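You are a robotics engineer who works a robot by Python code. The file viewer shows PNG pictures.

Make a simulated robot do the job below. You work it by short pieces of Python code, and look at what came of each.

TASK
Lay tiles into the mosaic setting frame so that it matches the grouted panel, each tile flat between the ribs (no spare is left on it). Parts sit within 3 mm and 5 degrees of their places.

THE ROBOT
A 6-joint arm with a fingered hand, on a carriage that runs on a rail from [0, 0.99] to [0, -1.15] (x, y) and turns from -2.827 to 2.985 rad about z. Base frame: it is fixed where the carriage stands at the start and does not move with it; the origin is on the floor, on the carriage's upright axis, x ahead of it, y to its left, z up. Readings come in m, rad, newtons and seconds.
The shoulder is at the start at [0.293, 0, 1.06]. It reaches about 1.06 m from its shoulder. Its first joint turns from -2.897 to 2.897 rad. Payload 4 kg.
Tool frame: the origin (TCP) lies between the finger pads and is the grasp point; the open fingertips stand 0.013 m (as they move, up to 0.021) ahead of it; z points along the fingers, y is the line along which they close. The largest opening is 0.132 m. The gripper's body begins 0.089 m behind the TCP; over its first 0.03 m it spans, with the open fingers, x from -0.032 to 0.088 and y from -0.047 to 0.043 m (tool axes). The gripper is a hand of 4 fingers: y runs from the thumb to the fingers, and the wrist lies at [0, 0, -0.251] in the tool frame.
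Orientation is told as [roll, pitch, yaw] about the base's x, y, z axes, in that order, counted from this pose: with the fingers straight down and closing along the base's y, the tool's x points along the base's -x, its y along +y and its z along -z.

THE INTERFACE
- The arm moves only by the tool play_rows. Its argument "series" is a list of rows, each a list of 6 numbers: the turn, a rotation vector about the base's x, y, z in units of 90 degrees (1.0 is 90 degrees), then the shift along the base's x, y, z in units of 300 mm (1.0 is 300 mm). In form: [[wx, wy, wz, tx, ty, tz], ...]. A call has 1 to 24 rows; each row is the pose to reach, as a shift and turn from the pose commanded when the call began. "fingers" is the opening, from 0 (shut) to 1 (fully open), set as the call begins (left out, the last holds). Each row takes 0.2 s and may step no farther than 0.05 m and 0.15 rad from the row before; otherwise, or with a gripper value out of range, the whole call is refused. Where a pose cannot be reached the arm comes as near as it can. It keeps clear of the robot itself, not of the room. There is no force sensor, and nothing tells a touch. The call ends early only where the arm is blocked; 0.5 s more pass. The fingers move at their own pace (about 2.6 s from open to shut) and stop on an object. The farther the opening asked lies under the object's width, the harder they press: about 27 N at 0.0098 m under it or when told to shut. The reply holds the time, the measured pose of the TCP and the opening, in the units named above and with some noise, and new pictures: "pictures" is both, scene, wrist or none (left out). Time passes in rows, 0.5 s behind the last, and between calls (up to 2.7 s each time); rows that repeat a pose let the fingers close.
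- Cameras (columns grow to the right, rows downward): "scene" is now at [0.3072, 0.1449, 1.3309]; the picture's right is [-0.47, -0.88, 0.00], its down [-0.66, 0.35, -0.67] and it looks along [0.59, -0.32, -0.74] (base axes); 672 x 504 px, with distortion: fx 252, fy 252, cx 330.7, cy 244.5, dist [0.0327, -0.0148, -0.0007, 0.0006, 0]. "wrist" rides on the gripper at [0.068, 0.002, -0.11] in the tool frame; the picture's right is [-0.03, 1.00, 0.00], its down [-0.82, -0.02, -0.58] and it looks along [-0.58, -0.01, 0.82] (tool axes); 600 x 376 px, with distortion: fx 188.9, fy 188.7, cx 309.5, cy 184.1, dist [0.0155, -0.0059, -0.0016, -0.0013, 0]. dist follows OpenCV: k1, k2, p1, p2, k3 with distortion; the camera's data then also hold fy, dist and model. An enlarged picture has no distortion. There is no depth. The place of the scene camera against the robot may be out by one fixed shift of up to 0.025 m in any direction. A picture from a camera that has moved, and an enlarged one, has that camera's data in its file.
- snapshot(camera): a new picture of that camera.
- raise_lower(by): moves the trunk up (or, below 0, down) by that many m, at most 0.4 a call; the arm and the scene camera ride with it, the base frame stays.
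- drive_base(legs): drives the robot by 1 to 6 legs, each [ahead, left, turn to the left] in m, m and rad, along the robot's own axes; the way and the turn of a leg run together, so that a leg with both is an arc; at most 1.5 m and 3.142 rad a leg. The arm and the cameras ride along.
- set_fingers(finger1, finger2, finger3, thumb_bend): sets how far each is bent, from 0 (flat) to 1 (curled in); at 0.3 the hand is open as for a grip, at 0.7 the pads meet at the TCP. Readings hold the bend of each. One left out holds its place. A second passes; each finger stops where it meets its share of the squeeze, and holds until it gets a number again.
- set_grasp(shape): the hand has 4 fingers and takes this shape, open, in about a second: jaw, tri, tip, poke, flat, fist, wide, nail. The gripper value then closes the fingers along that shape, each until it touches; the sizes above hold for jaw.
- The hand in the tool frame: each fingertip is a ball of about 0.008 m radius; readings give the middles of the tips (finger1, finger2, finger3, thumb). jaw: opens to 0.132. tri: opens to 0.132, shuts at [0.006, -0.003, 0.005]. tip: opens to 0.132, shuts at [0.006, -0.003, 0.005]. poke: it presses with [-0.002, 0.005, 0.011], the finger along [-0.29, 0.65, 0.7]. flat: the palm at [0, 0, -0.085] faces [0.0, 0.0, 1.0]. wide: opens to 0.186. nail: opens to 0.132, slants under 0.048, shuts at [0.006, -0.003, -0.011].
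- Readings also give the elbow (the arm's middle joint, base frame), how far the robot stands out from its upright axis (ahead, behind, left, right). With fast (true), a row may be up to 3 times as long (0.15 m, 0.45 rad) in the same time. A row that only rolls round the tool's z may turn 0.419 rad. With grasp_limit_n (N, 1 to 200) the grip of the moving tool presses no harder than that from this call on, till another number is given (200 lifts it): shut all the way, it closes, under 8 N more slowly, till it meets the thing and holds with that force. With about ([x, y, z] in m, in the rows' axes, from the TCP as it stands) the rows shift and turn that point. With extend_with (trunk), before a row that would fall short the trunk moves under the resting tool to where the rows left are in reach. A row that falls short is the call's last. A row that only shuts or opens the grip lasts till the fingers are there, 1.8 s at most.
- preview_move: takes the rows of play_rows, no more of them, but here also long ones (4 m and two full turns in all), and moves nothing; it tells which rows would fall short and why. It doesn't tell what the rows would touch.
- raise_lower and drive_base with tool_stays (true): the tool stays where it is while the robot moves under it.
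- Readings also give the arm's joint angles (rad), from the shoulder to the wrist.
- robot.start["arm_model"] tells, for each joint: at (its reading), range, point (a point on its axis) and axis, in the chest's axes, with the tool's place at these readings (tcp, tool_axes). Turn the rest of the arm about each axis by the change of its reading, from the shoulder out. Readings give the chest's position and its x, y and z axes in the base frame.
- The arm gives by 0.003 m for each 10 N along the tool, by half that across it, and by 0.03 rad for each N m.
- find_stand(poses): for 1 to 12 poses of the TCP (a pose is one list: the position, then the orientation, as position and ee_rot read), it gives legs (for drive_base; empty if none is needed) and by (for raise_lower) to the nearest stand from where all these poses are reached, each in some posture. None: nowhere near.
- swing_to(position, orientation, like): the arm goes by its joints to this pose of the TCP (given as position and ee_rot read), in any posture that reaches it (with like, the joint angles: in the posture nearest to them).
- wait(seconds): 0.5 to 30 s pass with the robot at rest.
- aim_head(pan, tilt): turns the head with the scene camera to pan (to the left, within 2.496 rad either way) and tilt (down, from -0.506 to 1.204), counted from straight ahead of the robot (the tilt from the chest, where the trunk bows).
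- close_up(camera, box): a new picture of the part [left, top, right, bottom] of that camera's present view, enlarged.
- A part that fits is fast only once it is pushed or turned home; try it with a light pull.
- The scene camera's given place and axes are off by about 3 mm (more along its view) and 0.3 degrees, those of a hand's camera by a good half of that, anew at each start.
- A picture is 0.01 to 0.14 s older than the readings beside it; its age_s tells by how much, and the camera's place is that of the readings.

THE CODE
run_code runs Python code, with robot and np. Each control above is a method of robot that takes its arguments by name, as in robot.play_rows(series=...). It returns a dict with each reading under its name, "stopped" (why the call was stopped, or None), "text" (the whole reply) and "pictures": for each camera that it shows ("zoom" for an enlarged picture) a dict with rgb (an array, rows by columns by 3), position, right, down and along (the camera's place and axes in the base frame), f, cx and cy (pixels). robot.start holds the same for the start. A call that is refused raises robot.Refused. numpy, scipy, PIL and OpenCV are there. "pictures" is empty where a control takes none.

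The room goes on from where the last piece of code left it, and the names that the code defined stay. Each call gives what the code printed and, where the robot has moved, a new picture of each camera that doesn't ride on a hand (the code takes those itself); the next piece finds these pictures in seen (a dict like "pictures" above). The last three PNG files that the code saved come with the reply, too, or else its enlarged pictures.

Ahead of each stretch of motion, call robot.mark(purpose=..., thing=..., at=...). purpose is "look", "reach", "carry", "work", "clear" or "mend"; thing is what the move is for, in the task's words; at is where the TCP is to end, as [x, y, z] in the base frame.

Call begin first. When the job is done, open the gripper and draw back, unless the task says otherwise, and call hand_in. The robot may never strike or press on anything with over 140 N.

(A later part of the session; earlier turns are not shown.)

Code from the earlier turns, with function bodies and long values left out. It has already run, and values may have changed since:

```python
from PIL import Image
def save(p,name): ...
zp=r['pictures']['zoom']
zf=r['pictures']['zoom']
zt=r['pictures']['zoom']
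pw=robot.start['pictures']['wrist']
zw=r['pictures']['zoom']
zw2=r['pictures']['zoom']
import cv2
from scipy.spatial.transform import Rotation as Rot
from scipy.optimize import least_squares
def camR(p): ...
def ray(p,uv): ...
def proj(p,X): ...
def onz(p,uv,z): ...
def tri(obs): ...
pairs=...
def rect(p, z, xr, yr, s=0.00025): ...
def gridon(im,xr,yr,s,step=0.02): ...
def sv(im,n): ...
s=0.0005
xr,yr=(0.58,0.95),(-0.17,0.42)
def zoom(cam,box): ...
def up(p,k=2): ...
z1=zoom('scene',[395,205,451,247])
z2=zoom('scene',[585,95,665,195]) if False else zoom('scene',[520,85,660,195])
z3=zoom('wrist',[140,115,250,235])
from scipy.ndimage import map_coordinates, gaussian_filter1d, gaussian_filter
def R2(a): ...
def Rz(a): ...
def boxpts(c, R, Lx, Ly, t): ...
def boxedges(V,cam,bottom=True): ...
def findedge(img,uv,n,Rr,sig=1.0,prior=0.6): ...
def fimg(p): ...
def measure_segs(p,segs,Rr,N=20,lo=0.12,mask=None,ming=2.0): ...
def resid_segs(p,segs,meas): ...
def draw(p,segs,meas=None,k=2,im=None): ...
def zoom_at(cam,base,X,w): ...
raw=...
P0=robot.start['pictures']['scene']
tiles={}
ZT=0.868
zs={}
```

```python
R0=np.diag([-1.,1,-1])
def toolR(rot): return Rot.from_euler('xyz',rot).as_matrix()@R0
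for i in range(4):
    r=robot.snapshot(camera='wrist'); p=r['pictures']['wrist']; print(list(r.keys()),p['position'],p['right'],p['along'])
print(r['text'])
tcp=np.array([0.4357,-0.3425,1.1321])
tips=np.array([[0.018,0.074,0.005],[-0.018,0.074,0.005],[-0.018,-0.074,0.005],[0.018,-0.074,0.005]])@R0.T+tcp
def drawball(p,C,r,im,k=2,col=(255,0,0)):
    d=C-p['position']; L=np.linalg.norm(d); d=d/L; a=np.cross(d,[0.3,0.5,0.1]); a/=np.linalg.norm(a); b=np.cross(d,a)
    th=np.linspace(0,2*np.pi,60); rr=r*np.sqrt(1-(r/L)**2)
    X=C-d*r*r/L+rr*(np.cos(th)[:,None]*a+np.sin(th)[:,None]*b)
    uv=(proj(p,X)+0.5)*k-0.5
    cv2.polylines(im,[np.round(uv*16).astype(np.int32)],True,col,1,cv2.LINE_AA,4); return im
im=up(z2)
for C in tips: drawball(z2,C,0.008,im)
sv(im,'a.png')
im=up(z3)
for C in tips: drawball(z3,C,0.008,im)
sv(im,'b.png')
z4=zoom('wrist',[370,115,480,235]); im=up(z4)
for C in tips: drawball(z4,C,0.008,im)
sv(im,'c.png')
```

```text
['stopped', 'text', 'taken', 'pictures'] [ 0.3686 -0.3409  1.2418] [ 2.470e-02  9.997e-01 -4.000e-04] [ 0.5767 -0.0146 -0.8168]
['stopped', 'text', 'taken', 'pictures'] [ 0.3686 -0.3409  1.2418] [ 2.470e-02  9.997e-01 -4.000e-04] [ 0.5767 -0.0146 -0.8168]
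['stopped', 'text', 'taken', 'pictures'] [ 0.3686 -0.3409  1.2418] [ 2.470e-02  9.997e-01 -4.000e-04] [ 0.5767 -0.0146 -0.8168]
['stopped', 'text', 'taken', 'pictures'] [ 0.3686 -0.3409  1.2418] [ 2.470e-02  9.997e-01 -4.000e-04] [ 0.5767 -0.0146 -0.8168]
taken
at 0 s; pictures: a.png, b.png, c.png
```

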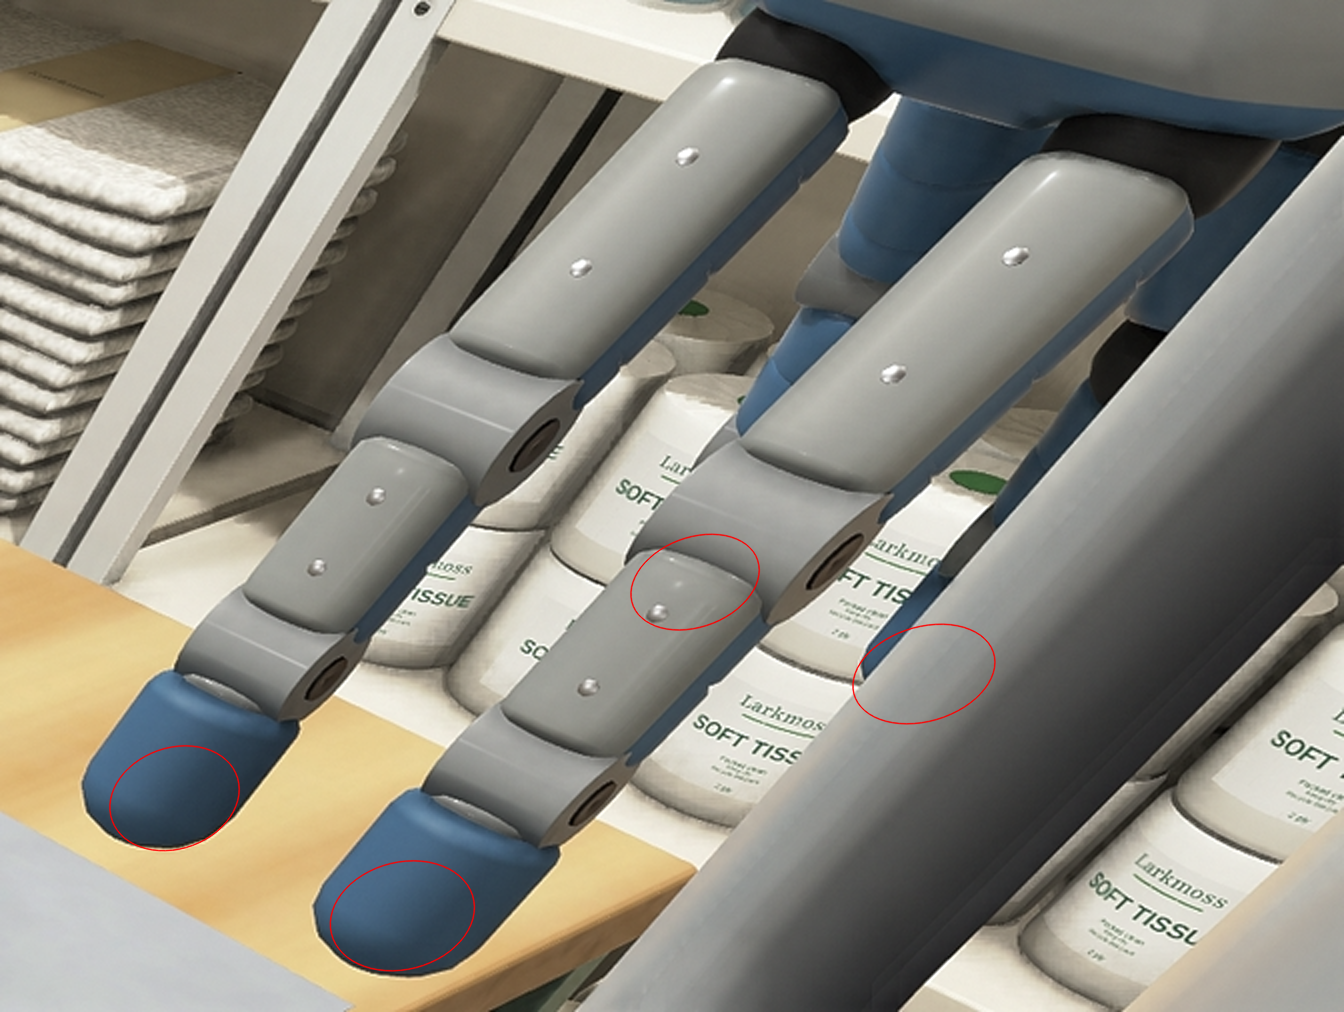

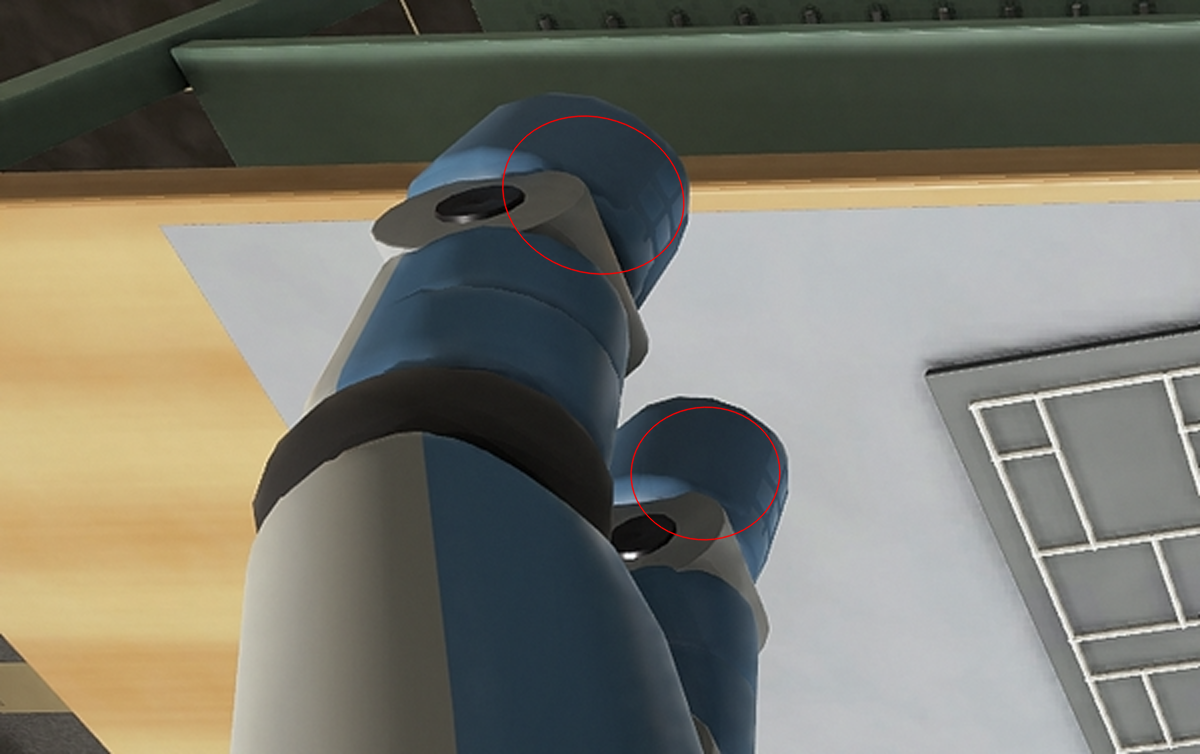

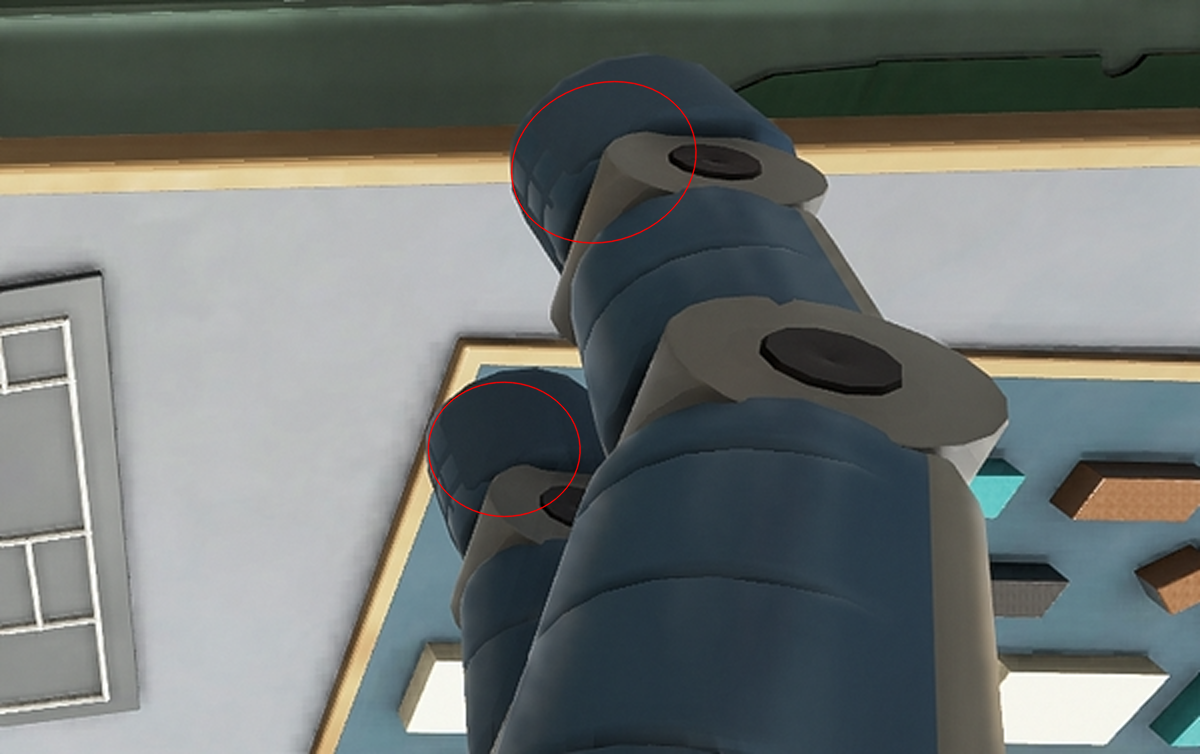

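```python
for nm in ('Br22a','Br23','Br22b','K23','T22'): tiles[nm]['c'][0]-=0.0012
PITCH=0.026; GAP=0.0044
size=lambda n:n*PITCH-GAP
cells={1:('W',0,3,0,2),2:('Br',3,5,0,3),3:('T',5,7,0,2),4:('K',7,8,0,2),5:('K',5,8,2,3),6:('Br',0,1,2,4),7:('K',1,3,2,4),8:('T',3,4,3,4),9:('W',4,6,3,5),10:('Br',6,8,3,5),
11:('T',0,2,4,7),12:('Br',2,4,4,6),13:('W',2,4,6,7),14:('T',4,5,5,7),15:('W',5,7,5,8),16:('K',7,8,5,7),17:('T',7,8,7,8),18:('Br',0,1,7,8),19:('K',1,3,7,8),20:('Br',3,5,7,8)}
FR=dict(c=np.array([0.7068,-0.3615]),a=np.radians(8.9),z=0.859)
def cellloc(k):
    _,u0,u1,v0,v1=cells[k]; return np.array([4-(v0+v1)/2,4-(u0+u1)/2]),(v1-v0),(u1-u0)
def cellpose(k,F=None):
    F=F or FR; q,nx,ny=cellloc(k); return F['c']+R2(F['a'])@q*PITCH,F['a'],nx,ny
import re, itertools, random, math
col=lambda nm: re.match('[A-Za-z]+',nm).group()
def fingerpts(c,yaw,w,single,extra):
    # outline samples of the area the fingertips sweep
    th=np.linspace(0,2*np.pi,16,endpoint=False); el=np.c_[0.010*np.cos(th),0.008*np.sin(th)]
    P=[]
    for sx in ((0.0,0.036) if single else (-0.018,0.018)):
        y0=0.008 if (single and sx>0) else w/2+0.008
        for y in np.linspace(y0,w/2+0.008+extra,5):
            for s in(-1,1): P.append(el+[sx,s*y])
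    return np.vstack(P)@R2(yaw).T+c
def boxdist(P,c,a,Lx,Ly):
    q=np.abs((P-c)@R2(a))-[Lx/2,Ly/2]; return (np.linalg.norm(np.maximum(q,0),axis=1)+np.minimum(q.max(1),0)).min()
def yawok(c,yaw):
    q1=-np.arctan2(c[1],c[0]-0.293); return abs(-q1-yaw-np.pi/2)<2.85
pickopt={};placeopt={}
for nm,t in tiles.items():
    o=[]
    for k in range(-3,2):
        yaw=t['a']+k*np.pi/2; nw,nl=(t['ny'],t['nx']) if k%2==0 else (t['nx'],t['ny'])
        single=(nw==1 and nl==1)
        if (nl==1 and not single) or not yawok(t['c'],yaw): continue
        P=fingerpts(t['c'][:2],yaw,size(nw),single,0.005)
        o.append((yaw,nw,frozenset(m for m,s in tiles.items() if m!=nm and boxdist(P,s['c'][:2],s['a'],size(s['nx']),size(s['ny']))<0.003)))
    pickopt[nm]=o
for k in cells:
    c,a,nx,ny=cellpose(k); o=[]
    for j in range(-3,2):
        yaw=a+j*np.pi/2; nw,nl=(ny,nx) if j%2==0 else (nx,ny); single=(nw==1 and nl==1)
        if (nl==1 and not single) or not yawok(c,yaw): continue
        P=fingerpts(c,yaw,size(nw),single,0.004)
        o.append((yaw,nw,frozenset(m for m in cells if m!=k and boxdist(P,*cellpose(m)[:2],size(cellpose(m)[2]),size(cellpose(m)[3]))<0.002)))
    placeopt[k]=o
for nm in tiles: print(nm,[(round(np.degrees(y)),w,sorted(b)) for y,w,b in pickopt[nm]])
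for k in cells: print(k,[(round(np.degrees(y)),w,sorted(b)) for y,w,b in placeopt[k]])
```

```text
Br22a [(-183, 2, []), (-93, 2, []), (-3, 2, []), (87, 2, [])]
Br23 [(-183, 3, []), (-93, 2, []), (-3, 3, []), (87, 2, [])]
Br22b [(-183, 2, []), (-93, 2, []), (-3, 2, [])]
K23 [(-183, 3, []), (-93, 2, []), (-3, 3, [])]
T22 [(-183, 2, []), (-93, 2, []), (-3, 2, [])]
T23 [(-183, 3, []), (-93, 2, []), (-3, 3, []), (87, 2, [])]
W23a [(-183, 3, []), (-93, 2, []), (-3, 3, []), (87, 2, [])]
W23b [(-183, 3, []), (-93, 2, []), (-3, 3, [])]
K22 [(-183, 2, []), (-93, 2, []), (-3, 2, [])]
W22 [(-183, 2, []), (-93, 2, []), (-3, 2, [])]
T12a [(-93, 1, []), (87, 1, [])]
T11a [(-183, 1, ['Br11', 'K12b']), (-93, 1, ['Br11']), (-3, 1, ['Br11', 'T23', 'W23a']), (87, 1, ['T12a'])]
Br11 [(-225, 1, ['K12b', 'T11a']), (-135, 1, ['Br12b']), (-45, 1, ['T11a', 'W23a']), (45, 1, ['T11a', 'W23a'])]
K12a [(-93, 1, []), (87, 1, [])]
T12b [(-112, 1, ['W12']), (68, 1, ['W12'])]
K13 [(-93, 1, ['K12c'])]
Br12a [(-93, 1, []), (87, 1, [])]
K12b [(-93, 1, []), (87, 1, [])]
Br12b [(-93, 1, []), (87, 1, [])]
T11b [(-183, 1, []), (-93, 1, ['W12']), (-3, 1, ['K12a', 'T12b'])]
W12 [(-93, 1, [])]
K12c [(-86, 1, ['K13'])]
1 [(-261, 2, [6, 7]), (-171, 3, [2]), (-81, 2, [6, 7]), (9, 3, [2])]
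2 [(-261, 3, [7, 8, 9]), (-171, 2, [1, 3, 5, 7]), (-81, 3, [7, 8, 9]), (9, 2, [1, 3, 5, 7])]
3 [(-261, 2, [2, 5]), (-171, 2, [2, 4, 5]), (-81, 2, [2, 5]), (9, 2, [2, 4, 5])]
4 [(-171, 1, [3, 5]), (9, 1, [3, 5])]
5 [(-261, 1, [3, 4, 9, 10]), (-81, 1, [3, 4, 9, 10])]
6 [(-171, 1, [1, 7, 11]), (9, 1, [1, 7, 11])]
7 [(-261, 2, [1, 2, 11, 12]), (-171, 2, [1, 2, 6, 8, 11, 12]), (-81, 2, [1, 2, 11, 12]), (9, 2, [1, 2, 6, 8, 11, 12])]
8 [(-261, 1, [2, 7, 11, 12]), (-171, 1, [7, 9, 12, 14]), (-81, 1, [2, 5, 9, 12]), (9, 1, [1, 2, 7, 9])]
9 [(-261, 2, [2, 5, 12, 14, 15]), (-171, 2, [2, 5, 8, 10, 12, 15]), (-81, 2, [2, 5, 12, 14, 15]), (9, 2, [2, 5, 8, 10, 12, 15])]
10 [(-261, 2, [5, 15, 16]), (-171, 2, [5, 9, 15]), (-81, 2, [5, 15, 16]), (9, 2, [5, 9, 15])]
11 [(-261, 3, [6, 7, 18, 19]), (-171, 2, [12, 13]), (-81, 3, [6, 7, 18, 19]), (9, 2, [12, 13])]
12 [(-261, 2, [7, 8, 9, 11, 13, 14]), (-171, 2, [7, 9, 11, 14]), (-81, 2, [7, 8, 9, 11, 13, 14]), (9, 2, [7, 9, 11, 14])]
13 [(-261, 1, [11, 12, 14, 19, 20]), (-81, 1, [11, 12, 14, 19, 20])]
14 [(-171, 1, [9, 12, 13, 15, 20]), (9, 1, [9, 12, 13, 15, 20])]
15 [(-261, 3, [9, 10]), (-171, 2, [14, 16, 17, 20]), (-81, 3, [9, 10]), (9, 2, [14, 16, 17, 20])]
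16 [(-171, 1, [10, 15]), (9, 1, [10, 15])]
17 [(-261, 1, [15, 16]), (-171, 1, [15]), (-81, 1, [16]), (9, 1, [15, 16])]
18 [(-261, 1, [11]), (-171, 1, [19]), (-81, 1, [11, 13, 19]), (9, 1, [11, 19])]
19 [(-261, 1, [11, 13]), (-81, 1, [11, 13])]
20 [(-261, 1, [13, 14, 15]), (-81, 1, [13, 14, 15])]
at 0 s; pictures: none, as the robot has not moved
```

```python
def fcentres(w,single,extra):
    P=[]
    for sx in ((0.0,0.036) if single else (-0.018,0.018)):   # in axes turned by yaw (x = -tool x)
        y0=w/2+0.008-(0.005 if (single and sx>0) else 0)
        for y in np.linspace(y0,w/2+0.008+extra,4):
            for s in(-1,1): P.append([sx,s*y])
    return np.array(P)
def normdist(c,yaw,F,bc,ba,Lx,Ly,ax):
    g=np.linspace(-.5,.5,41); G=np.stack(np.meshgrid(g*Lx,g*Ly),-1).reshape(-1,2)@R2(ba).T+bc
    G=(G-c)@R2(yaw)
    return np.linalg.norm((G[:,None]-F[None])/ax,axis=2).min()
def needh(c,yaw,w,single,m,F=None):
    bc,ba,nx,ny=cellpose(m,F)
    d=normdist(c,yaw,fcentres(w,single,0.004),bc,ba,size(nx),size(ny),[0.0112,0.0092])
    return 0.0087*np.sqrt(1-d*d) if d<1 else None
for nm,t in tiles.items():
    o=[]
    for k in range(-3,2):
        yaw=t['a']+k*np.pi/2; nw,nl=(t['ny'],t['nx']) if k%2==0 else (t['nx'],t['ny']); single=nl==1
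        if not yawok(t['c'],yaw): continue
        F=fcentres(size(nw),single,0.005)
        o.append((yaw,nw,nl,frozenset(m for m,s in tiles.items() if m!=nm and np.linalg.norm(s['c']-t['c'])<0.15 and normdist(t['c'][:2],yaw,F,s['c'][:2],s['a'],size(s['nx']),size(s['ny']),[0.013,0.011])<1)))
    pickopt[nm]=o
for k in cells:
    c,a,nx,ny=cellpose(k); o=[]
    for j in range(-3,2):
        yaw=a+j*np.pi/2; nw,nl=(ny,nx) if j%2==0 else (nx,ny)
        if not yawok(c,yaw): continue
        d={m:needh(c,yaw,size(nw),nl==1,m) for m in cells if m!=k}
        o.append((yaw,nw,nl,{m:v for m,v in d.items() if v is not None}))
    placeopt[k]=o
groups={}
for nm,t in tiles.items(): groups.setdefault((col(nm),tuple(sorted((t['nx'],t['ny'])))),[]).append(nm)
ckey={k:(cells[k][0],tuple(sorted(cellloc(k)[1:]))) for k in cells}
def evalplan(order,asg,full=False,placed0=(),gone0=(),yaw0=0.):
    placed=set(placed0);gone=set(gone0);tot=0;out=[];py=yaw0
    for k in order:
        nm=asg[k];best=None;wt={1:2.0,2:1.5,3:1.3,4:1,6:1}[ckey[k][1][0]*ckey[k][1][1]]
        for y1,nw,nl,b in pickopt[nm]:
            c1=(0 if b<=gone else 100)+0.25*abs(y1-py)+(0.8 if nl==1 and nw>1 else 0)+(0.15 if nw==3 else 0)
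            for y2,nw2,nl2,d in placeopt[k]:
                if nw2!=nw: continue
                h=max([v+0.0005 for m,v in d.items() if m in placed]+[0.001])
                c=c1+wt*(h-0.001)/0.004+0.25*abs(y2-y1)+(0.1 if y2<-2.5 else 0)+(1 if y2<-4 else 0)
                if best is None or c<best[0]: best=(c,k,nm,y1,y2,nw,nl,h)
        tot+=best[0];out.append(best);py=best[4];placed.add(k);gone.add(nm)
    return out if full else tot
def anneal(seed,N=30000,first=None):
    rnd=random.Random(seed);order=list(cells);rnd.shuffle(order)
    if first: order.remove(first);order.insert(0,first)
    lo=1 if first else 0
    asg={};pool={g:list(v) for g,v in groups.items()}
    for k in cells: asg[k]=pool[ckey[k]].pop()
    cur=evalplan(order,asg);best=(cur,order[:],dict(asg))
    for i in range(N):
        T=1.0*(0.02)**(i/N);o=order[:];a=dict(asg)
        if rnd.random()<0.8: k=o.pop(rnd.randrange(lo,20));o.insert(rnd.randrange(lo,20),k)
        else:
            k=rnd.choice(order);nm=rnd.choice(groups[ckey[k]])
            for m in a:
                if a[m]==nm: a[m]=a[k];break
            a[k]=nm
        c=evalplan(o,a)
        if c<cur or rnd.random()<math.exp((cur-c)/T):
            cur,order,asg=c,o,a
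            if c<best[0]: best=(c,o[:],dict(a))
    return best
import time;t0=time.time()
res=[anneal(s,15000) for s in range(5)];print([round(r[0],2) for r in res],time.time()-t0)
b=min(res,key=lambda r:r[0])
for c,k,nm,y1,y2,nw,nl,h in evalplan(b[1],b[2],True): print(k,nm,round(np.degrees(y1)),round(np.degrees(y2)),nw,nl,round(h*1000,1),round(c,2))
```

```text
[np.float64(20.01), np.float64(20.0), np.float64(20.73), np.float64(20.64), np.float64(20.0)] 47.93788409233093
3 T22 -3 9 2 2 1.0 0.07
20 Br12b -93 -81 1 2 1.0 0.5
6 Br12a -93 -171 1 2 1.0 0.49
18 Br11 -135 -81 1 1 1.0 0.39
19 K12b -93 -81 1 2 1.0 0.1
17 T11a -93 -81 1 1 1.0 0.1
16 K12a -93 -171 1 2 1.0 0.49
10 Br22a -183 -171 2 2 1.0 0.2
8 T11b -183 -171 1 1 1.0 0.2
4 K12c -176 -81 2 1 1.0 1.24
7 K22 -93 -81 2 2 1.0 0.1
9 W22 -93 -81 2 2 1.0 0.1
5 K13 -93 -81 1 3 9.2 2.77
14 T12a -93 -171 1 2 4.1 1.65
1 W23a -183 -171 3 2 1.0 0.35
2 Br23 -183 -81 3 2 9.2 2.7
11 T23 -93 -171 2 3 1.0 0.49
15 W23b -183 -81 3 2 9.2 2.7
13 W12 -93 -81 1 2 9.2 3.18
12 Br22b -93 -81 2 2 9.2 2.15
at 0 s; pictures: none, as the robot has not moved
```

```python
plan=[(k,nm,y1,y2,nw,nl,h) for c,k,nm,y1,y2,nw,nl,h in evalplan(b[1],b[2],True)]
cmd=dict(p=np.array([0.4357,-0.3425,1.1321]),yaw=0.0)
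LOG=[]
def rows_of(P,Y): return [[0.,0.,float((y-cmd['yaw'])/(np.pi/2)),*map(float,(p-cmd['p'])/0.3)] for p,y in zip(P,Y)]
def play(P,Y,tag='',**kw):
    r=robot.play_rows(series=rows_of(P,Y),**kw)
    cmd['p']=np.array(P[-1],float);cmd['yaw']=float(Y[-1])
    LOG.append((tag,cmd['p'].copy(),cmd['yaw'],{k:v for k,v in r.items() if k!='pictures'}))
    e=(np.array(r['position'])-cmd['p'])*1000
    print(tag,'t',r['t'],'n',len(P),'err mm',e.round(1),'rot',np.round(np.array(r['ee_rot'][:2]),3),round((r['ee_rot'][2]-cmd['yaw']+np.pi)%(2*np.pi)-np.pi,3),'open',r['opening'],'stop',r['stopped'])
    if r['stopped']: print(r['text'])
    return r
def prof(n,ramp=3.0):
    t=(np.arange(n*20)+0.5)/20; rp=min(ramp,n/2)
    v=np.sin(np.pi/2*np.clip(np.minimum(t,n-t)/rp,0,1))**2
    s=np.cumsum(v)/v.sum(); return s[19::20]
def path(p1,y1,ztop=None,lead=0,tail=0,nup=3,ndown=4,nmin=2):
    p0,y0=cmd['p'],cmd['yaw'];p1=np.array(p1,float)
    for n in range(nmin,25-lead-tail):
        s=np.r_[np.zeros(lead),prof(n),np.ones(tail)];N=len(s)
        P=p0+s[:,None]*(p1-p0);Y=y0+s*(y1-y0)
        if ztop is not None:
            if N<nup+ndown-1: continue
            u=np.r_[prof(nup),np.ones(N-nup)];d=np.r_[np.zeros(N-ndown),prof(ndown)]
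            P[:,2]=p0[2]+u*(ztop-p0[2])+d*(p1[2]-ztop)
        if np.linalg.norm(np.diff(np.vstack([p0,P]),axis=0),axis=1).max()<0.0485 and np.abs(np.diff(np.r_[y0,Y])).max()<0.146: return P,Y
    raise RuntimeError('too long')
t=tiles['T22']; tgt=np.r_[t['c'][:2],0.868+0.045]
P,Y=path(tgt,t['a'])
# stay high until over the tray
s=np.linalg.norm(P[:,:2]-cmd['p'][:2],axis=1)/np.linalg.norm(tgt[:2]-cmd['p'][:2])
pv=robot.preview_move(series=rows_of(P,Y));print(pv['text'])
robot.mark(purpose='reach',thing='teal 2x2 tile',at=[float(v) for v in np.r_[t['c'][:2],0.872]])
r=play(P,Y,'hover',fingers=(size(2)+0.011)/0.132,pictures='wrist')
print(r['text'])
w=r['pictures']['wrist'];sv(up(w),'a.png');print({k:v for k,v in w.items() if k!='rgb'})
```

```text
every row is in reach
fingertips at the last pose, as now bent (base frame): [[0.864, 0.014, 0.908], [0.9, 0.012, 0.908], [0.892, -0.136, 0.908], [0.856, -0.134, 0.908]]
hover t 3.5 n 15 err mm [-0.8 -0.5  0.8] rot [-0.001  0.001] -0.001 open 0.058 stop None
t: 3.5
position: [0.8767, -0.0619, 0.9138]
ee_rot: [-0.001, 0.001, -0.054]
opening: 0.058
shape: jaw
bend: [0.52, 0.52, 0.52, 0.53]
fingertips: [[0.0176, 0.0375, 0.0045], [-0.0179, 0.037, 0.0044], [-0.0183, -0.037, 0.0055], [0.0181, -0.0367, 0.006]]
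joint angles: [0.105, 0.616, 0.0, 1.674, -0.002, 0.852, -1.62]
elbow: [0.5705, -0.0282, 1.3828]
joints allow a turn about the tool's z of: [4.538, -1.396]
trunk travel left (down, up): [-0.375, 0.253]
robot x, y, heading: [-0.0014, -0.0023, -0.001]
stands out: [0.93, 0.3, 1.22, 1.38]
chest position: [0.2921, -0.0002, 1.0594]
chest axes: [[1.0, 0.0, 0.0], [0.0, 1.0, 0.0], [0.0, 0.0, 1.0]]
head pan, tilt: [-0.492, 0.838]
{'position': array([ 0.8091, -0.0559,  1.0238]), 'right': array([ 0.0808,  0.9967, -0.0014]), 'down': array([ 0.8128, -0.0651,  0.5789]), 'along': array([ 0.5769, -0.0479, -0.8154]), 'f': 188.9, 'cx': 309.5, 'cy': 184.1, 'fy': 188.7, 'dist': array([ 0.0155, -0.0059, -0.0016, -0.0013,  0.    ]), 'model': 'radial', 'age_s': 0.08}
at 4 s; pictures: scene, a.png
```

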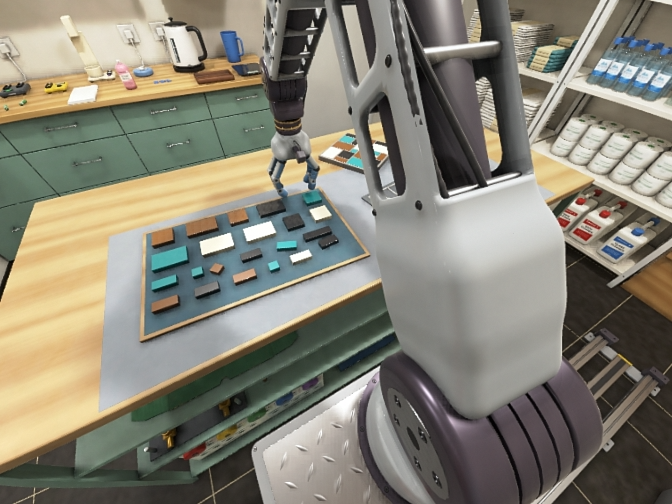

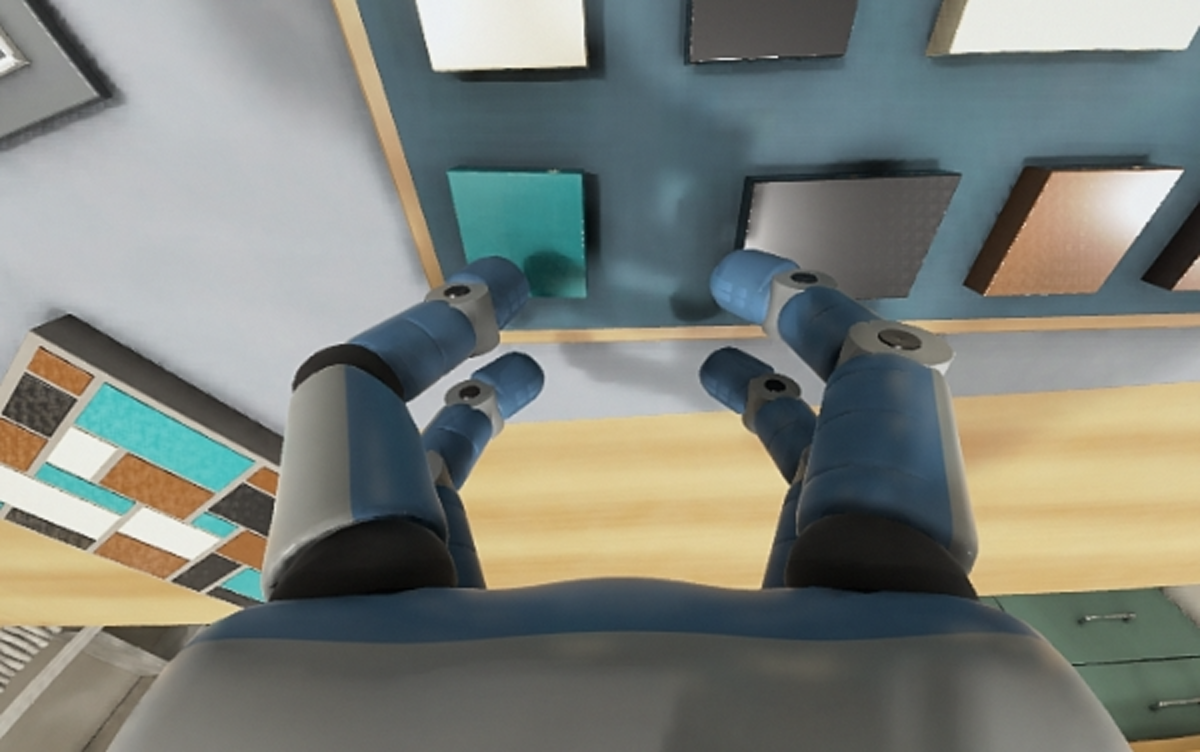

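```python
S=seen['scene'];print({k:v for k,v in S.items() if k!='rgb'})
z=zoom('scene',[245,140,365,230]); im=up(z)
def tilesegs(t,cam,c=None):
    V=boxpts(t['c'] if c is None else c,Rz(t['a']),size(t['nx']),size(t['ny']),0.012); return [(V[i],V[j]) for i,j in boxedges(V,cam)]
for nm in ('T22','W22','K23','K22'): draw(z,tilesegs(tiles[nm],z['position']),im=im)
for q in r['fingertips']: drawball(z,toolR(r['ee_rot'])@q+r['position'],0.008,im)
sv(im,'a.png')
w2=robot.snapshot(camera='wrist')['pictures']['wrist'];im=up(w2)
for nm in ('T22','W22','K23','K22','Br22b'): draw(w2,tilesegs(tiles[nm],w2['position']),im=im)
sv(im,'b.png');print({k:v for k,v in w2.items() if k!='rgb'})
```

```text
{'position': array([0.3072, 0.145 , 1.331 ]), 'right': array([-0.4719, -0.8817,  0.    ]), 'down': array([-0.6552,  0.3506, -0.6692]), 'along': array([ 0.59  , -0.3158, -0.7431]), 'f': 252.0, 'cx': 330.7, 'cy': 244.5, 'fy': 252.0, 'dist': array([ 0.0327, -0.0148, -0.0007,  0.0006,  0.    ]), 'model': 'radial', 'age_s': 0.102}
{'position': array([ 0.8091, -0.0559,  1.0238]), 'right': array([ 0.0808,  0.9967, -0.0014]), 'down': array([ 0.8128, -0.0651,  0.5789]), 'along': array([ 0.5769, -0.0479, -0.8154]), 'f': 188.9, 'cx': 309.5, 'cy': 184.1, 'fy': 188.7, 'dist': array([ 0.0155, -0.0059, -0.0016, -0.0013,  0.    ]), 'model': 'radial', 'age_s': 0.08}
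at 4 s; pictures: a.png, b.png
```

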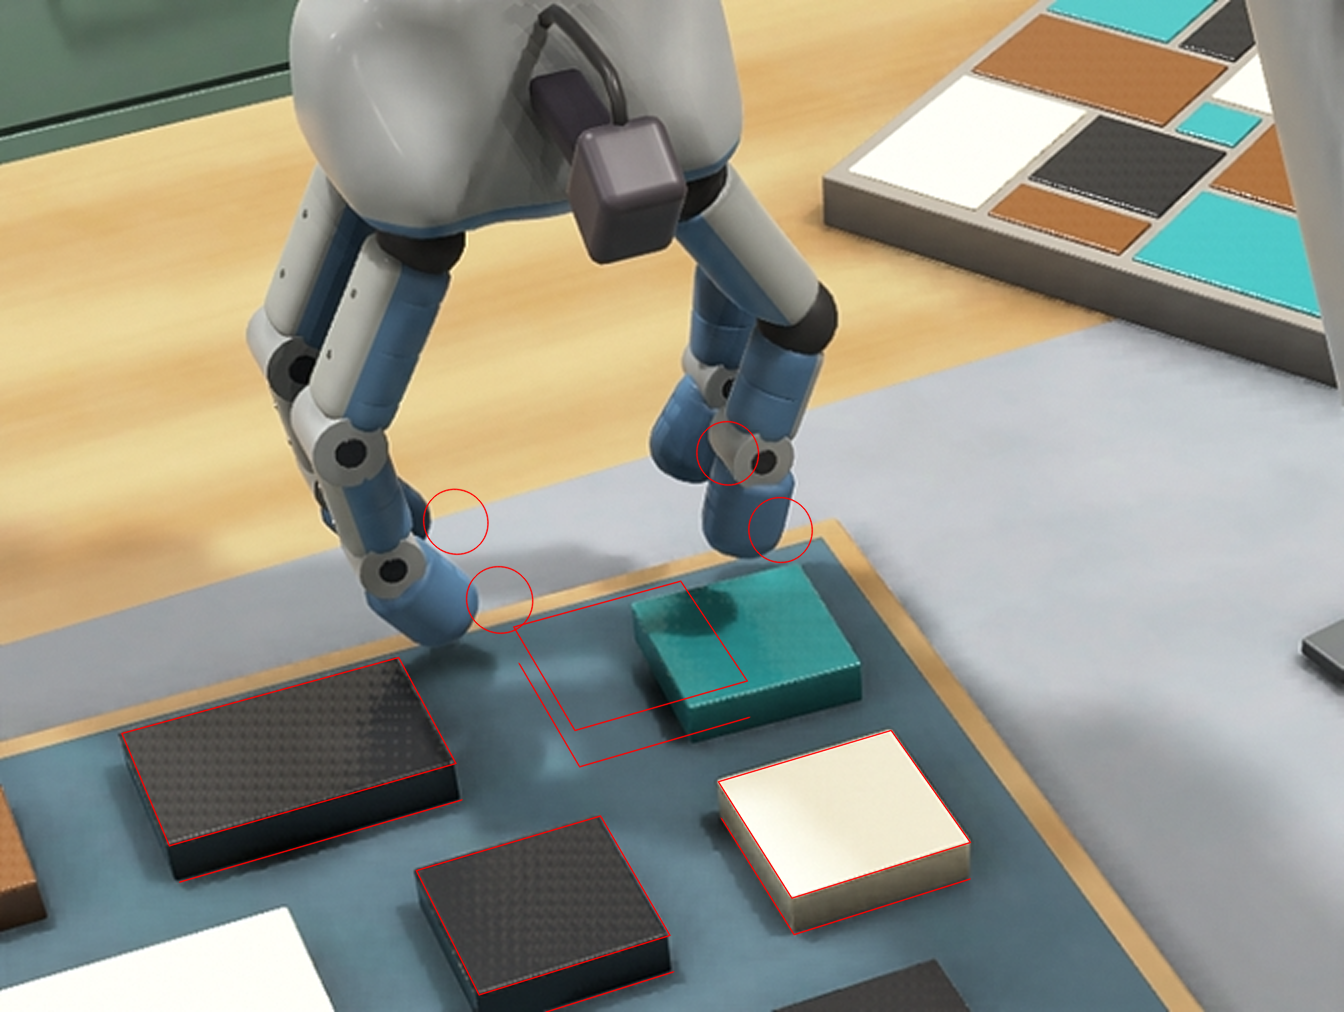

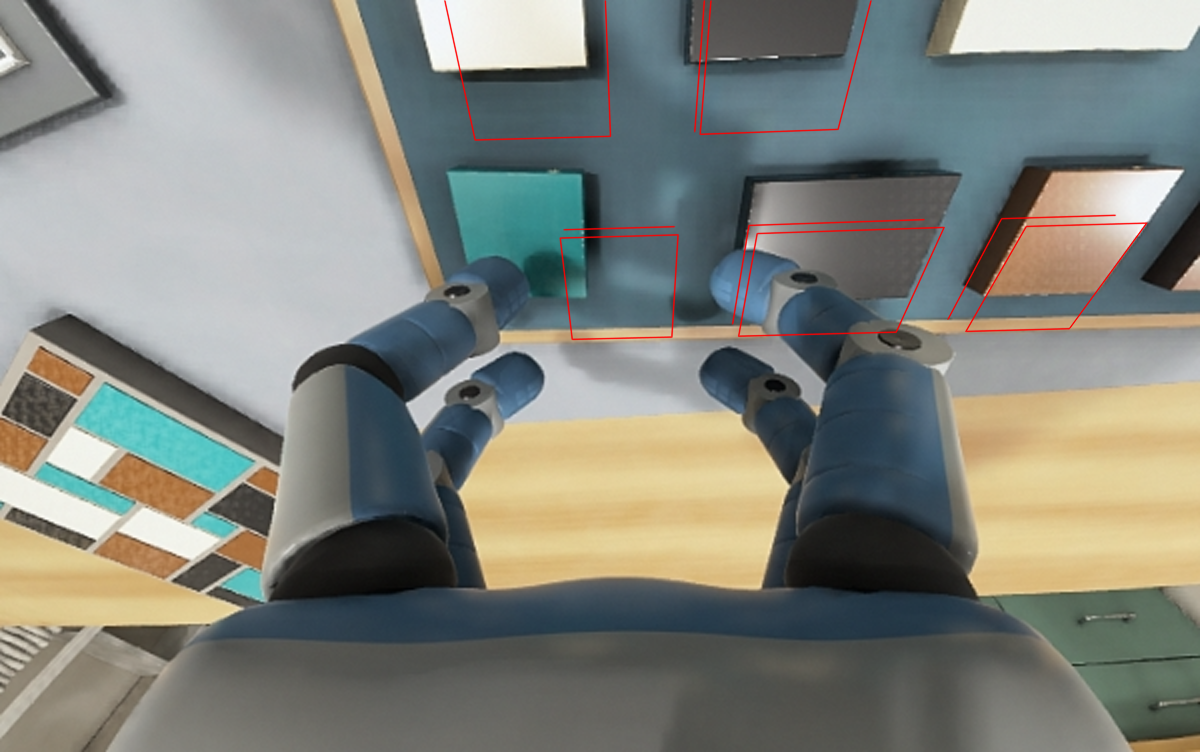

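```python
def V8(nm): t=tiles[nm]; return boxpts(t['c'],Rz(t['a']),size(t['nx']),size(t['ny']),0.012)
# corners: 0 (+x,+y) 1 (-x,+y) 2 (-x,-y) 3 (+x,-y)
cor=[('K23',2,(751,181)),('K23',1,(960,174)),('K23',0,(907,296)),('W22',3,(432,71)),('W22',0,(587,66)),('Br22b',2,(1051,170)),('Br22b',1,(1183,168)),('Br22b',0,(1098,293)),('Br22b',3,(981,295)),('K22',3,(691,62)),('K22',0,(845,56))]
RR=[]
for nm,i,uv in cor:
    d=V8(nm)[i]-P0['position'];RR.append(((P0['position'],d/np.linalg.norm(d)),ray(w,(np.array(uv)+0.5)/2-0.5)))
for a,b_ in pairs: RR.append((ray(zf,a),ray(zw,b_)))
RR.append((ray(zt,(27,471)),ray(zw2,(536,52))))
def f(x,pts=False):
    out=[];X=[]
    for (o1,d1),(o2,d2) in RR:
        o=o1+x[:3];d=Rot.from_rotvec(x[3:]).apply(d1);n=np.cross(d,d2);n/=np.linalg.norm(n);out.append(n@(o-o2)/0.0006)
        s=np.linalg.lstsq(np.c_[d,-d2],o2-o,rcond=None)[0];X.append(o2+s[1]*d2)
    X=np.array(X)
    if pts: return X
    return np.r_[out,x[3:]/0.005,x[:3]/0.02,(X[:11,2]-X[:11,2].mean())/0.001,(X[11:15,2]-X[11:15,2].mean())/0.002]
sol=least_squares(f,np.zeros(6),x_scale=1e-3);print(sol.x.round(4),sol.fun.round(1));print(f(sol.x,True).round(4));sc0=sol.x.copy()
```

```text
[ 0.0014 -0.013  -0.0095 -0.0027 -0.001   0.0015] [ 1.2  0.   0.2  1.1 -0.3  1.1  0.3 -1.3  0.8 -1.6 -1.1  0.9  0.6  0.1
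 -1.5 -1.5  0.   0.7  0.   0.6 -0.5 -0.2  0.3  0.1 -0.6 -0.5 -0.3 -0.2
  0.4 -0.1 -0.3 -0.3 -0.2  0.9 -0.4  0.2  0.1  0.2  0.3 -0.4 -0.2]
[[ 0.8359 -0.0124  0.8784]
 [ 0.8398  0.0586  0.8786]
 [ 0.8845  0.0563  0.8792]
 [ 0.7982 -0.1115  0.8787]
 [ 0.8006 -0.0651  0.8784]
 [ 0.8411  0.0893  0.8785]
 [ 0.8438  0.135   0.8786]
 [ 0.8894  0.133   0.8797]
 [ 0.887   0.087   0.8784]
 [ 0.8022 -0.0342  0.879 ]
 [ 0.8046  0.011   0.8789]
 [ 0.5832 -0.2781  0.8699]
 [ 0.6151 -0.4758  0.8701]
 [ 0.8156 -0.4451  0.8687]
 [ 0.7832 -0.2462  0.869 ]
 [ 0.5684 -0.2659  0.8642]
 [ 0.6039 -0.4918  0.8648]
 [ 0.8301 -0.4562  0.8655]
 [ 0.794  -0.2301  0.8656]
 [ 0.625   0.3483  0.8655]]
at 4 s; pictures: none, as the robot has not moved
```

```python
def cam_tool(p,pos,rot):
    Rt=toolR(rot); return Rt.T@(p['position']-pos), camR(p)@Rt
c1,Rc1=cam_tool(pw,np.array(robot.start['position']),robot.start['ee_rot']);c2,Rc2=cam_tool(w,np.array(r['position']),r['ee_rot'])
print(c1.round(4),c2.round(4));print(Rc1.round(4));print(Rc2.round(4))
CT=np.array([0.068,0.002,-0.110]);u_,_,v_=np.linalg.svd(Rc1+Rc2);RCT=u_@v_
def toolcam(p): return dict({k:v for k,v in p.items()},position=CT,right=RCT[0],down=RCT[1],along=RCT[2])
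def onx(p,uv,x):
    o,d=ray(toolcam(p),(np.array(uv)+0.5)/2-0.5);return (o+d*(x-o[0])/d[0]).round(4)
print('open',onx(pw,(922,345),0.030),onx(pw,(885,281),0.028),onx(pw,(349,295),0.028))
print('58',onx(w,(899,340),0.030),onx(w,(803,278),0.028),onx(w,(456,291),0.028),onx(w,(773,385),-0.008))
rh=r
Wz=[zoom('wrist',b_) for b_ in ([205,55,335,175],[350,60,500,165],[460,60,600,165],[195,0,345,90],[320,0,480,90],[450,0,600,90])]
sv(up(Wz[0]),'a.png');sv(up(Wz[1]),'b.png');sv(up(Wz[2]),'c.png')
```

```text
[ 0.0664  0.0015 -0.1099] [ 0.0679  0.0022 -0.1099]
[[-2.270e-02  9.997e-01  4.000e-04]
 [-8.178e-01 -1.840e-02 -5.753e-01]
 [-5.751e-01 -1.340e-02  8.180e-01]]
[[-2.690e-02  9.996e-01  4.000e-04]
 [-8.145e-01 -2.170e-02 -5.797e-01]
 [-5.795e-01 -1.590e-02  8.148e-01]]
open [ 0.03    0.0564 -0.0508] [ 0.028   0.0698 -0.0166] [ 0.028  -0.0695 -0.0178]
58 [ 0.03    0.0534 -0.0489] [ 0.028   0.0501 -0.0131] [ 0.028  -0.0421 -0.0165] [-0.008   0.0496 -0.0134]
at 4 s; pictures: a.png, b.png, c.png
```

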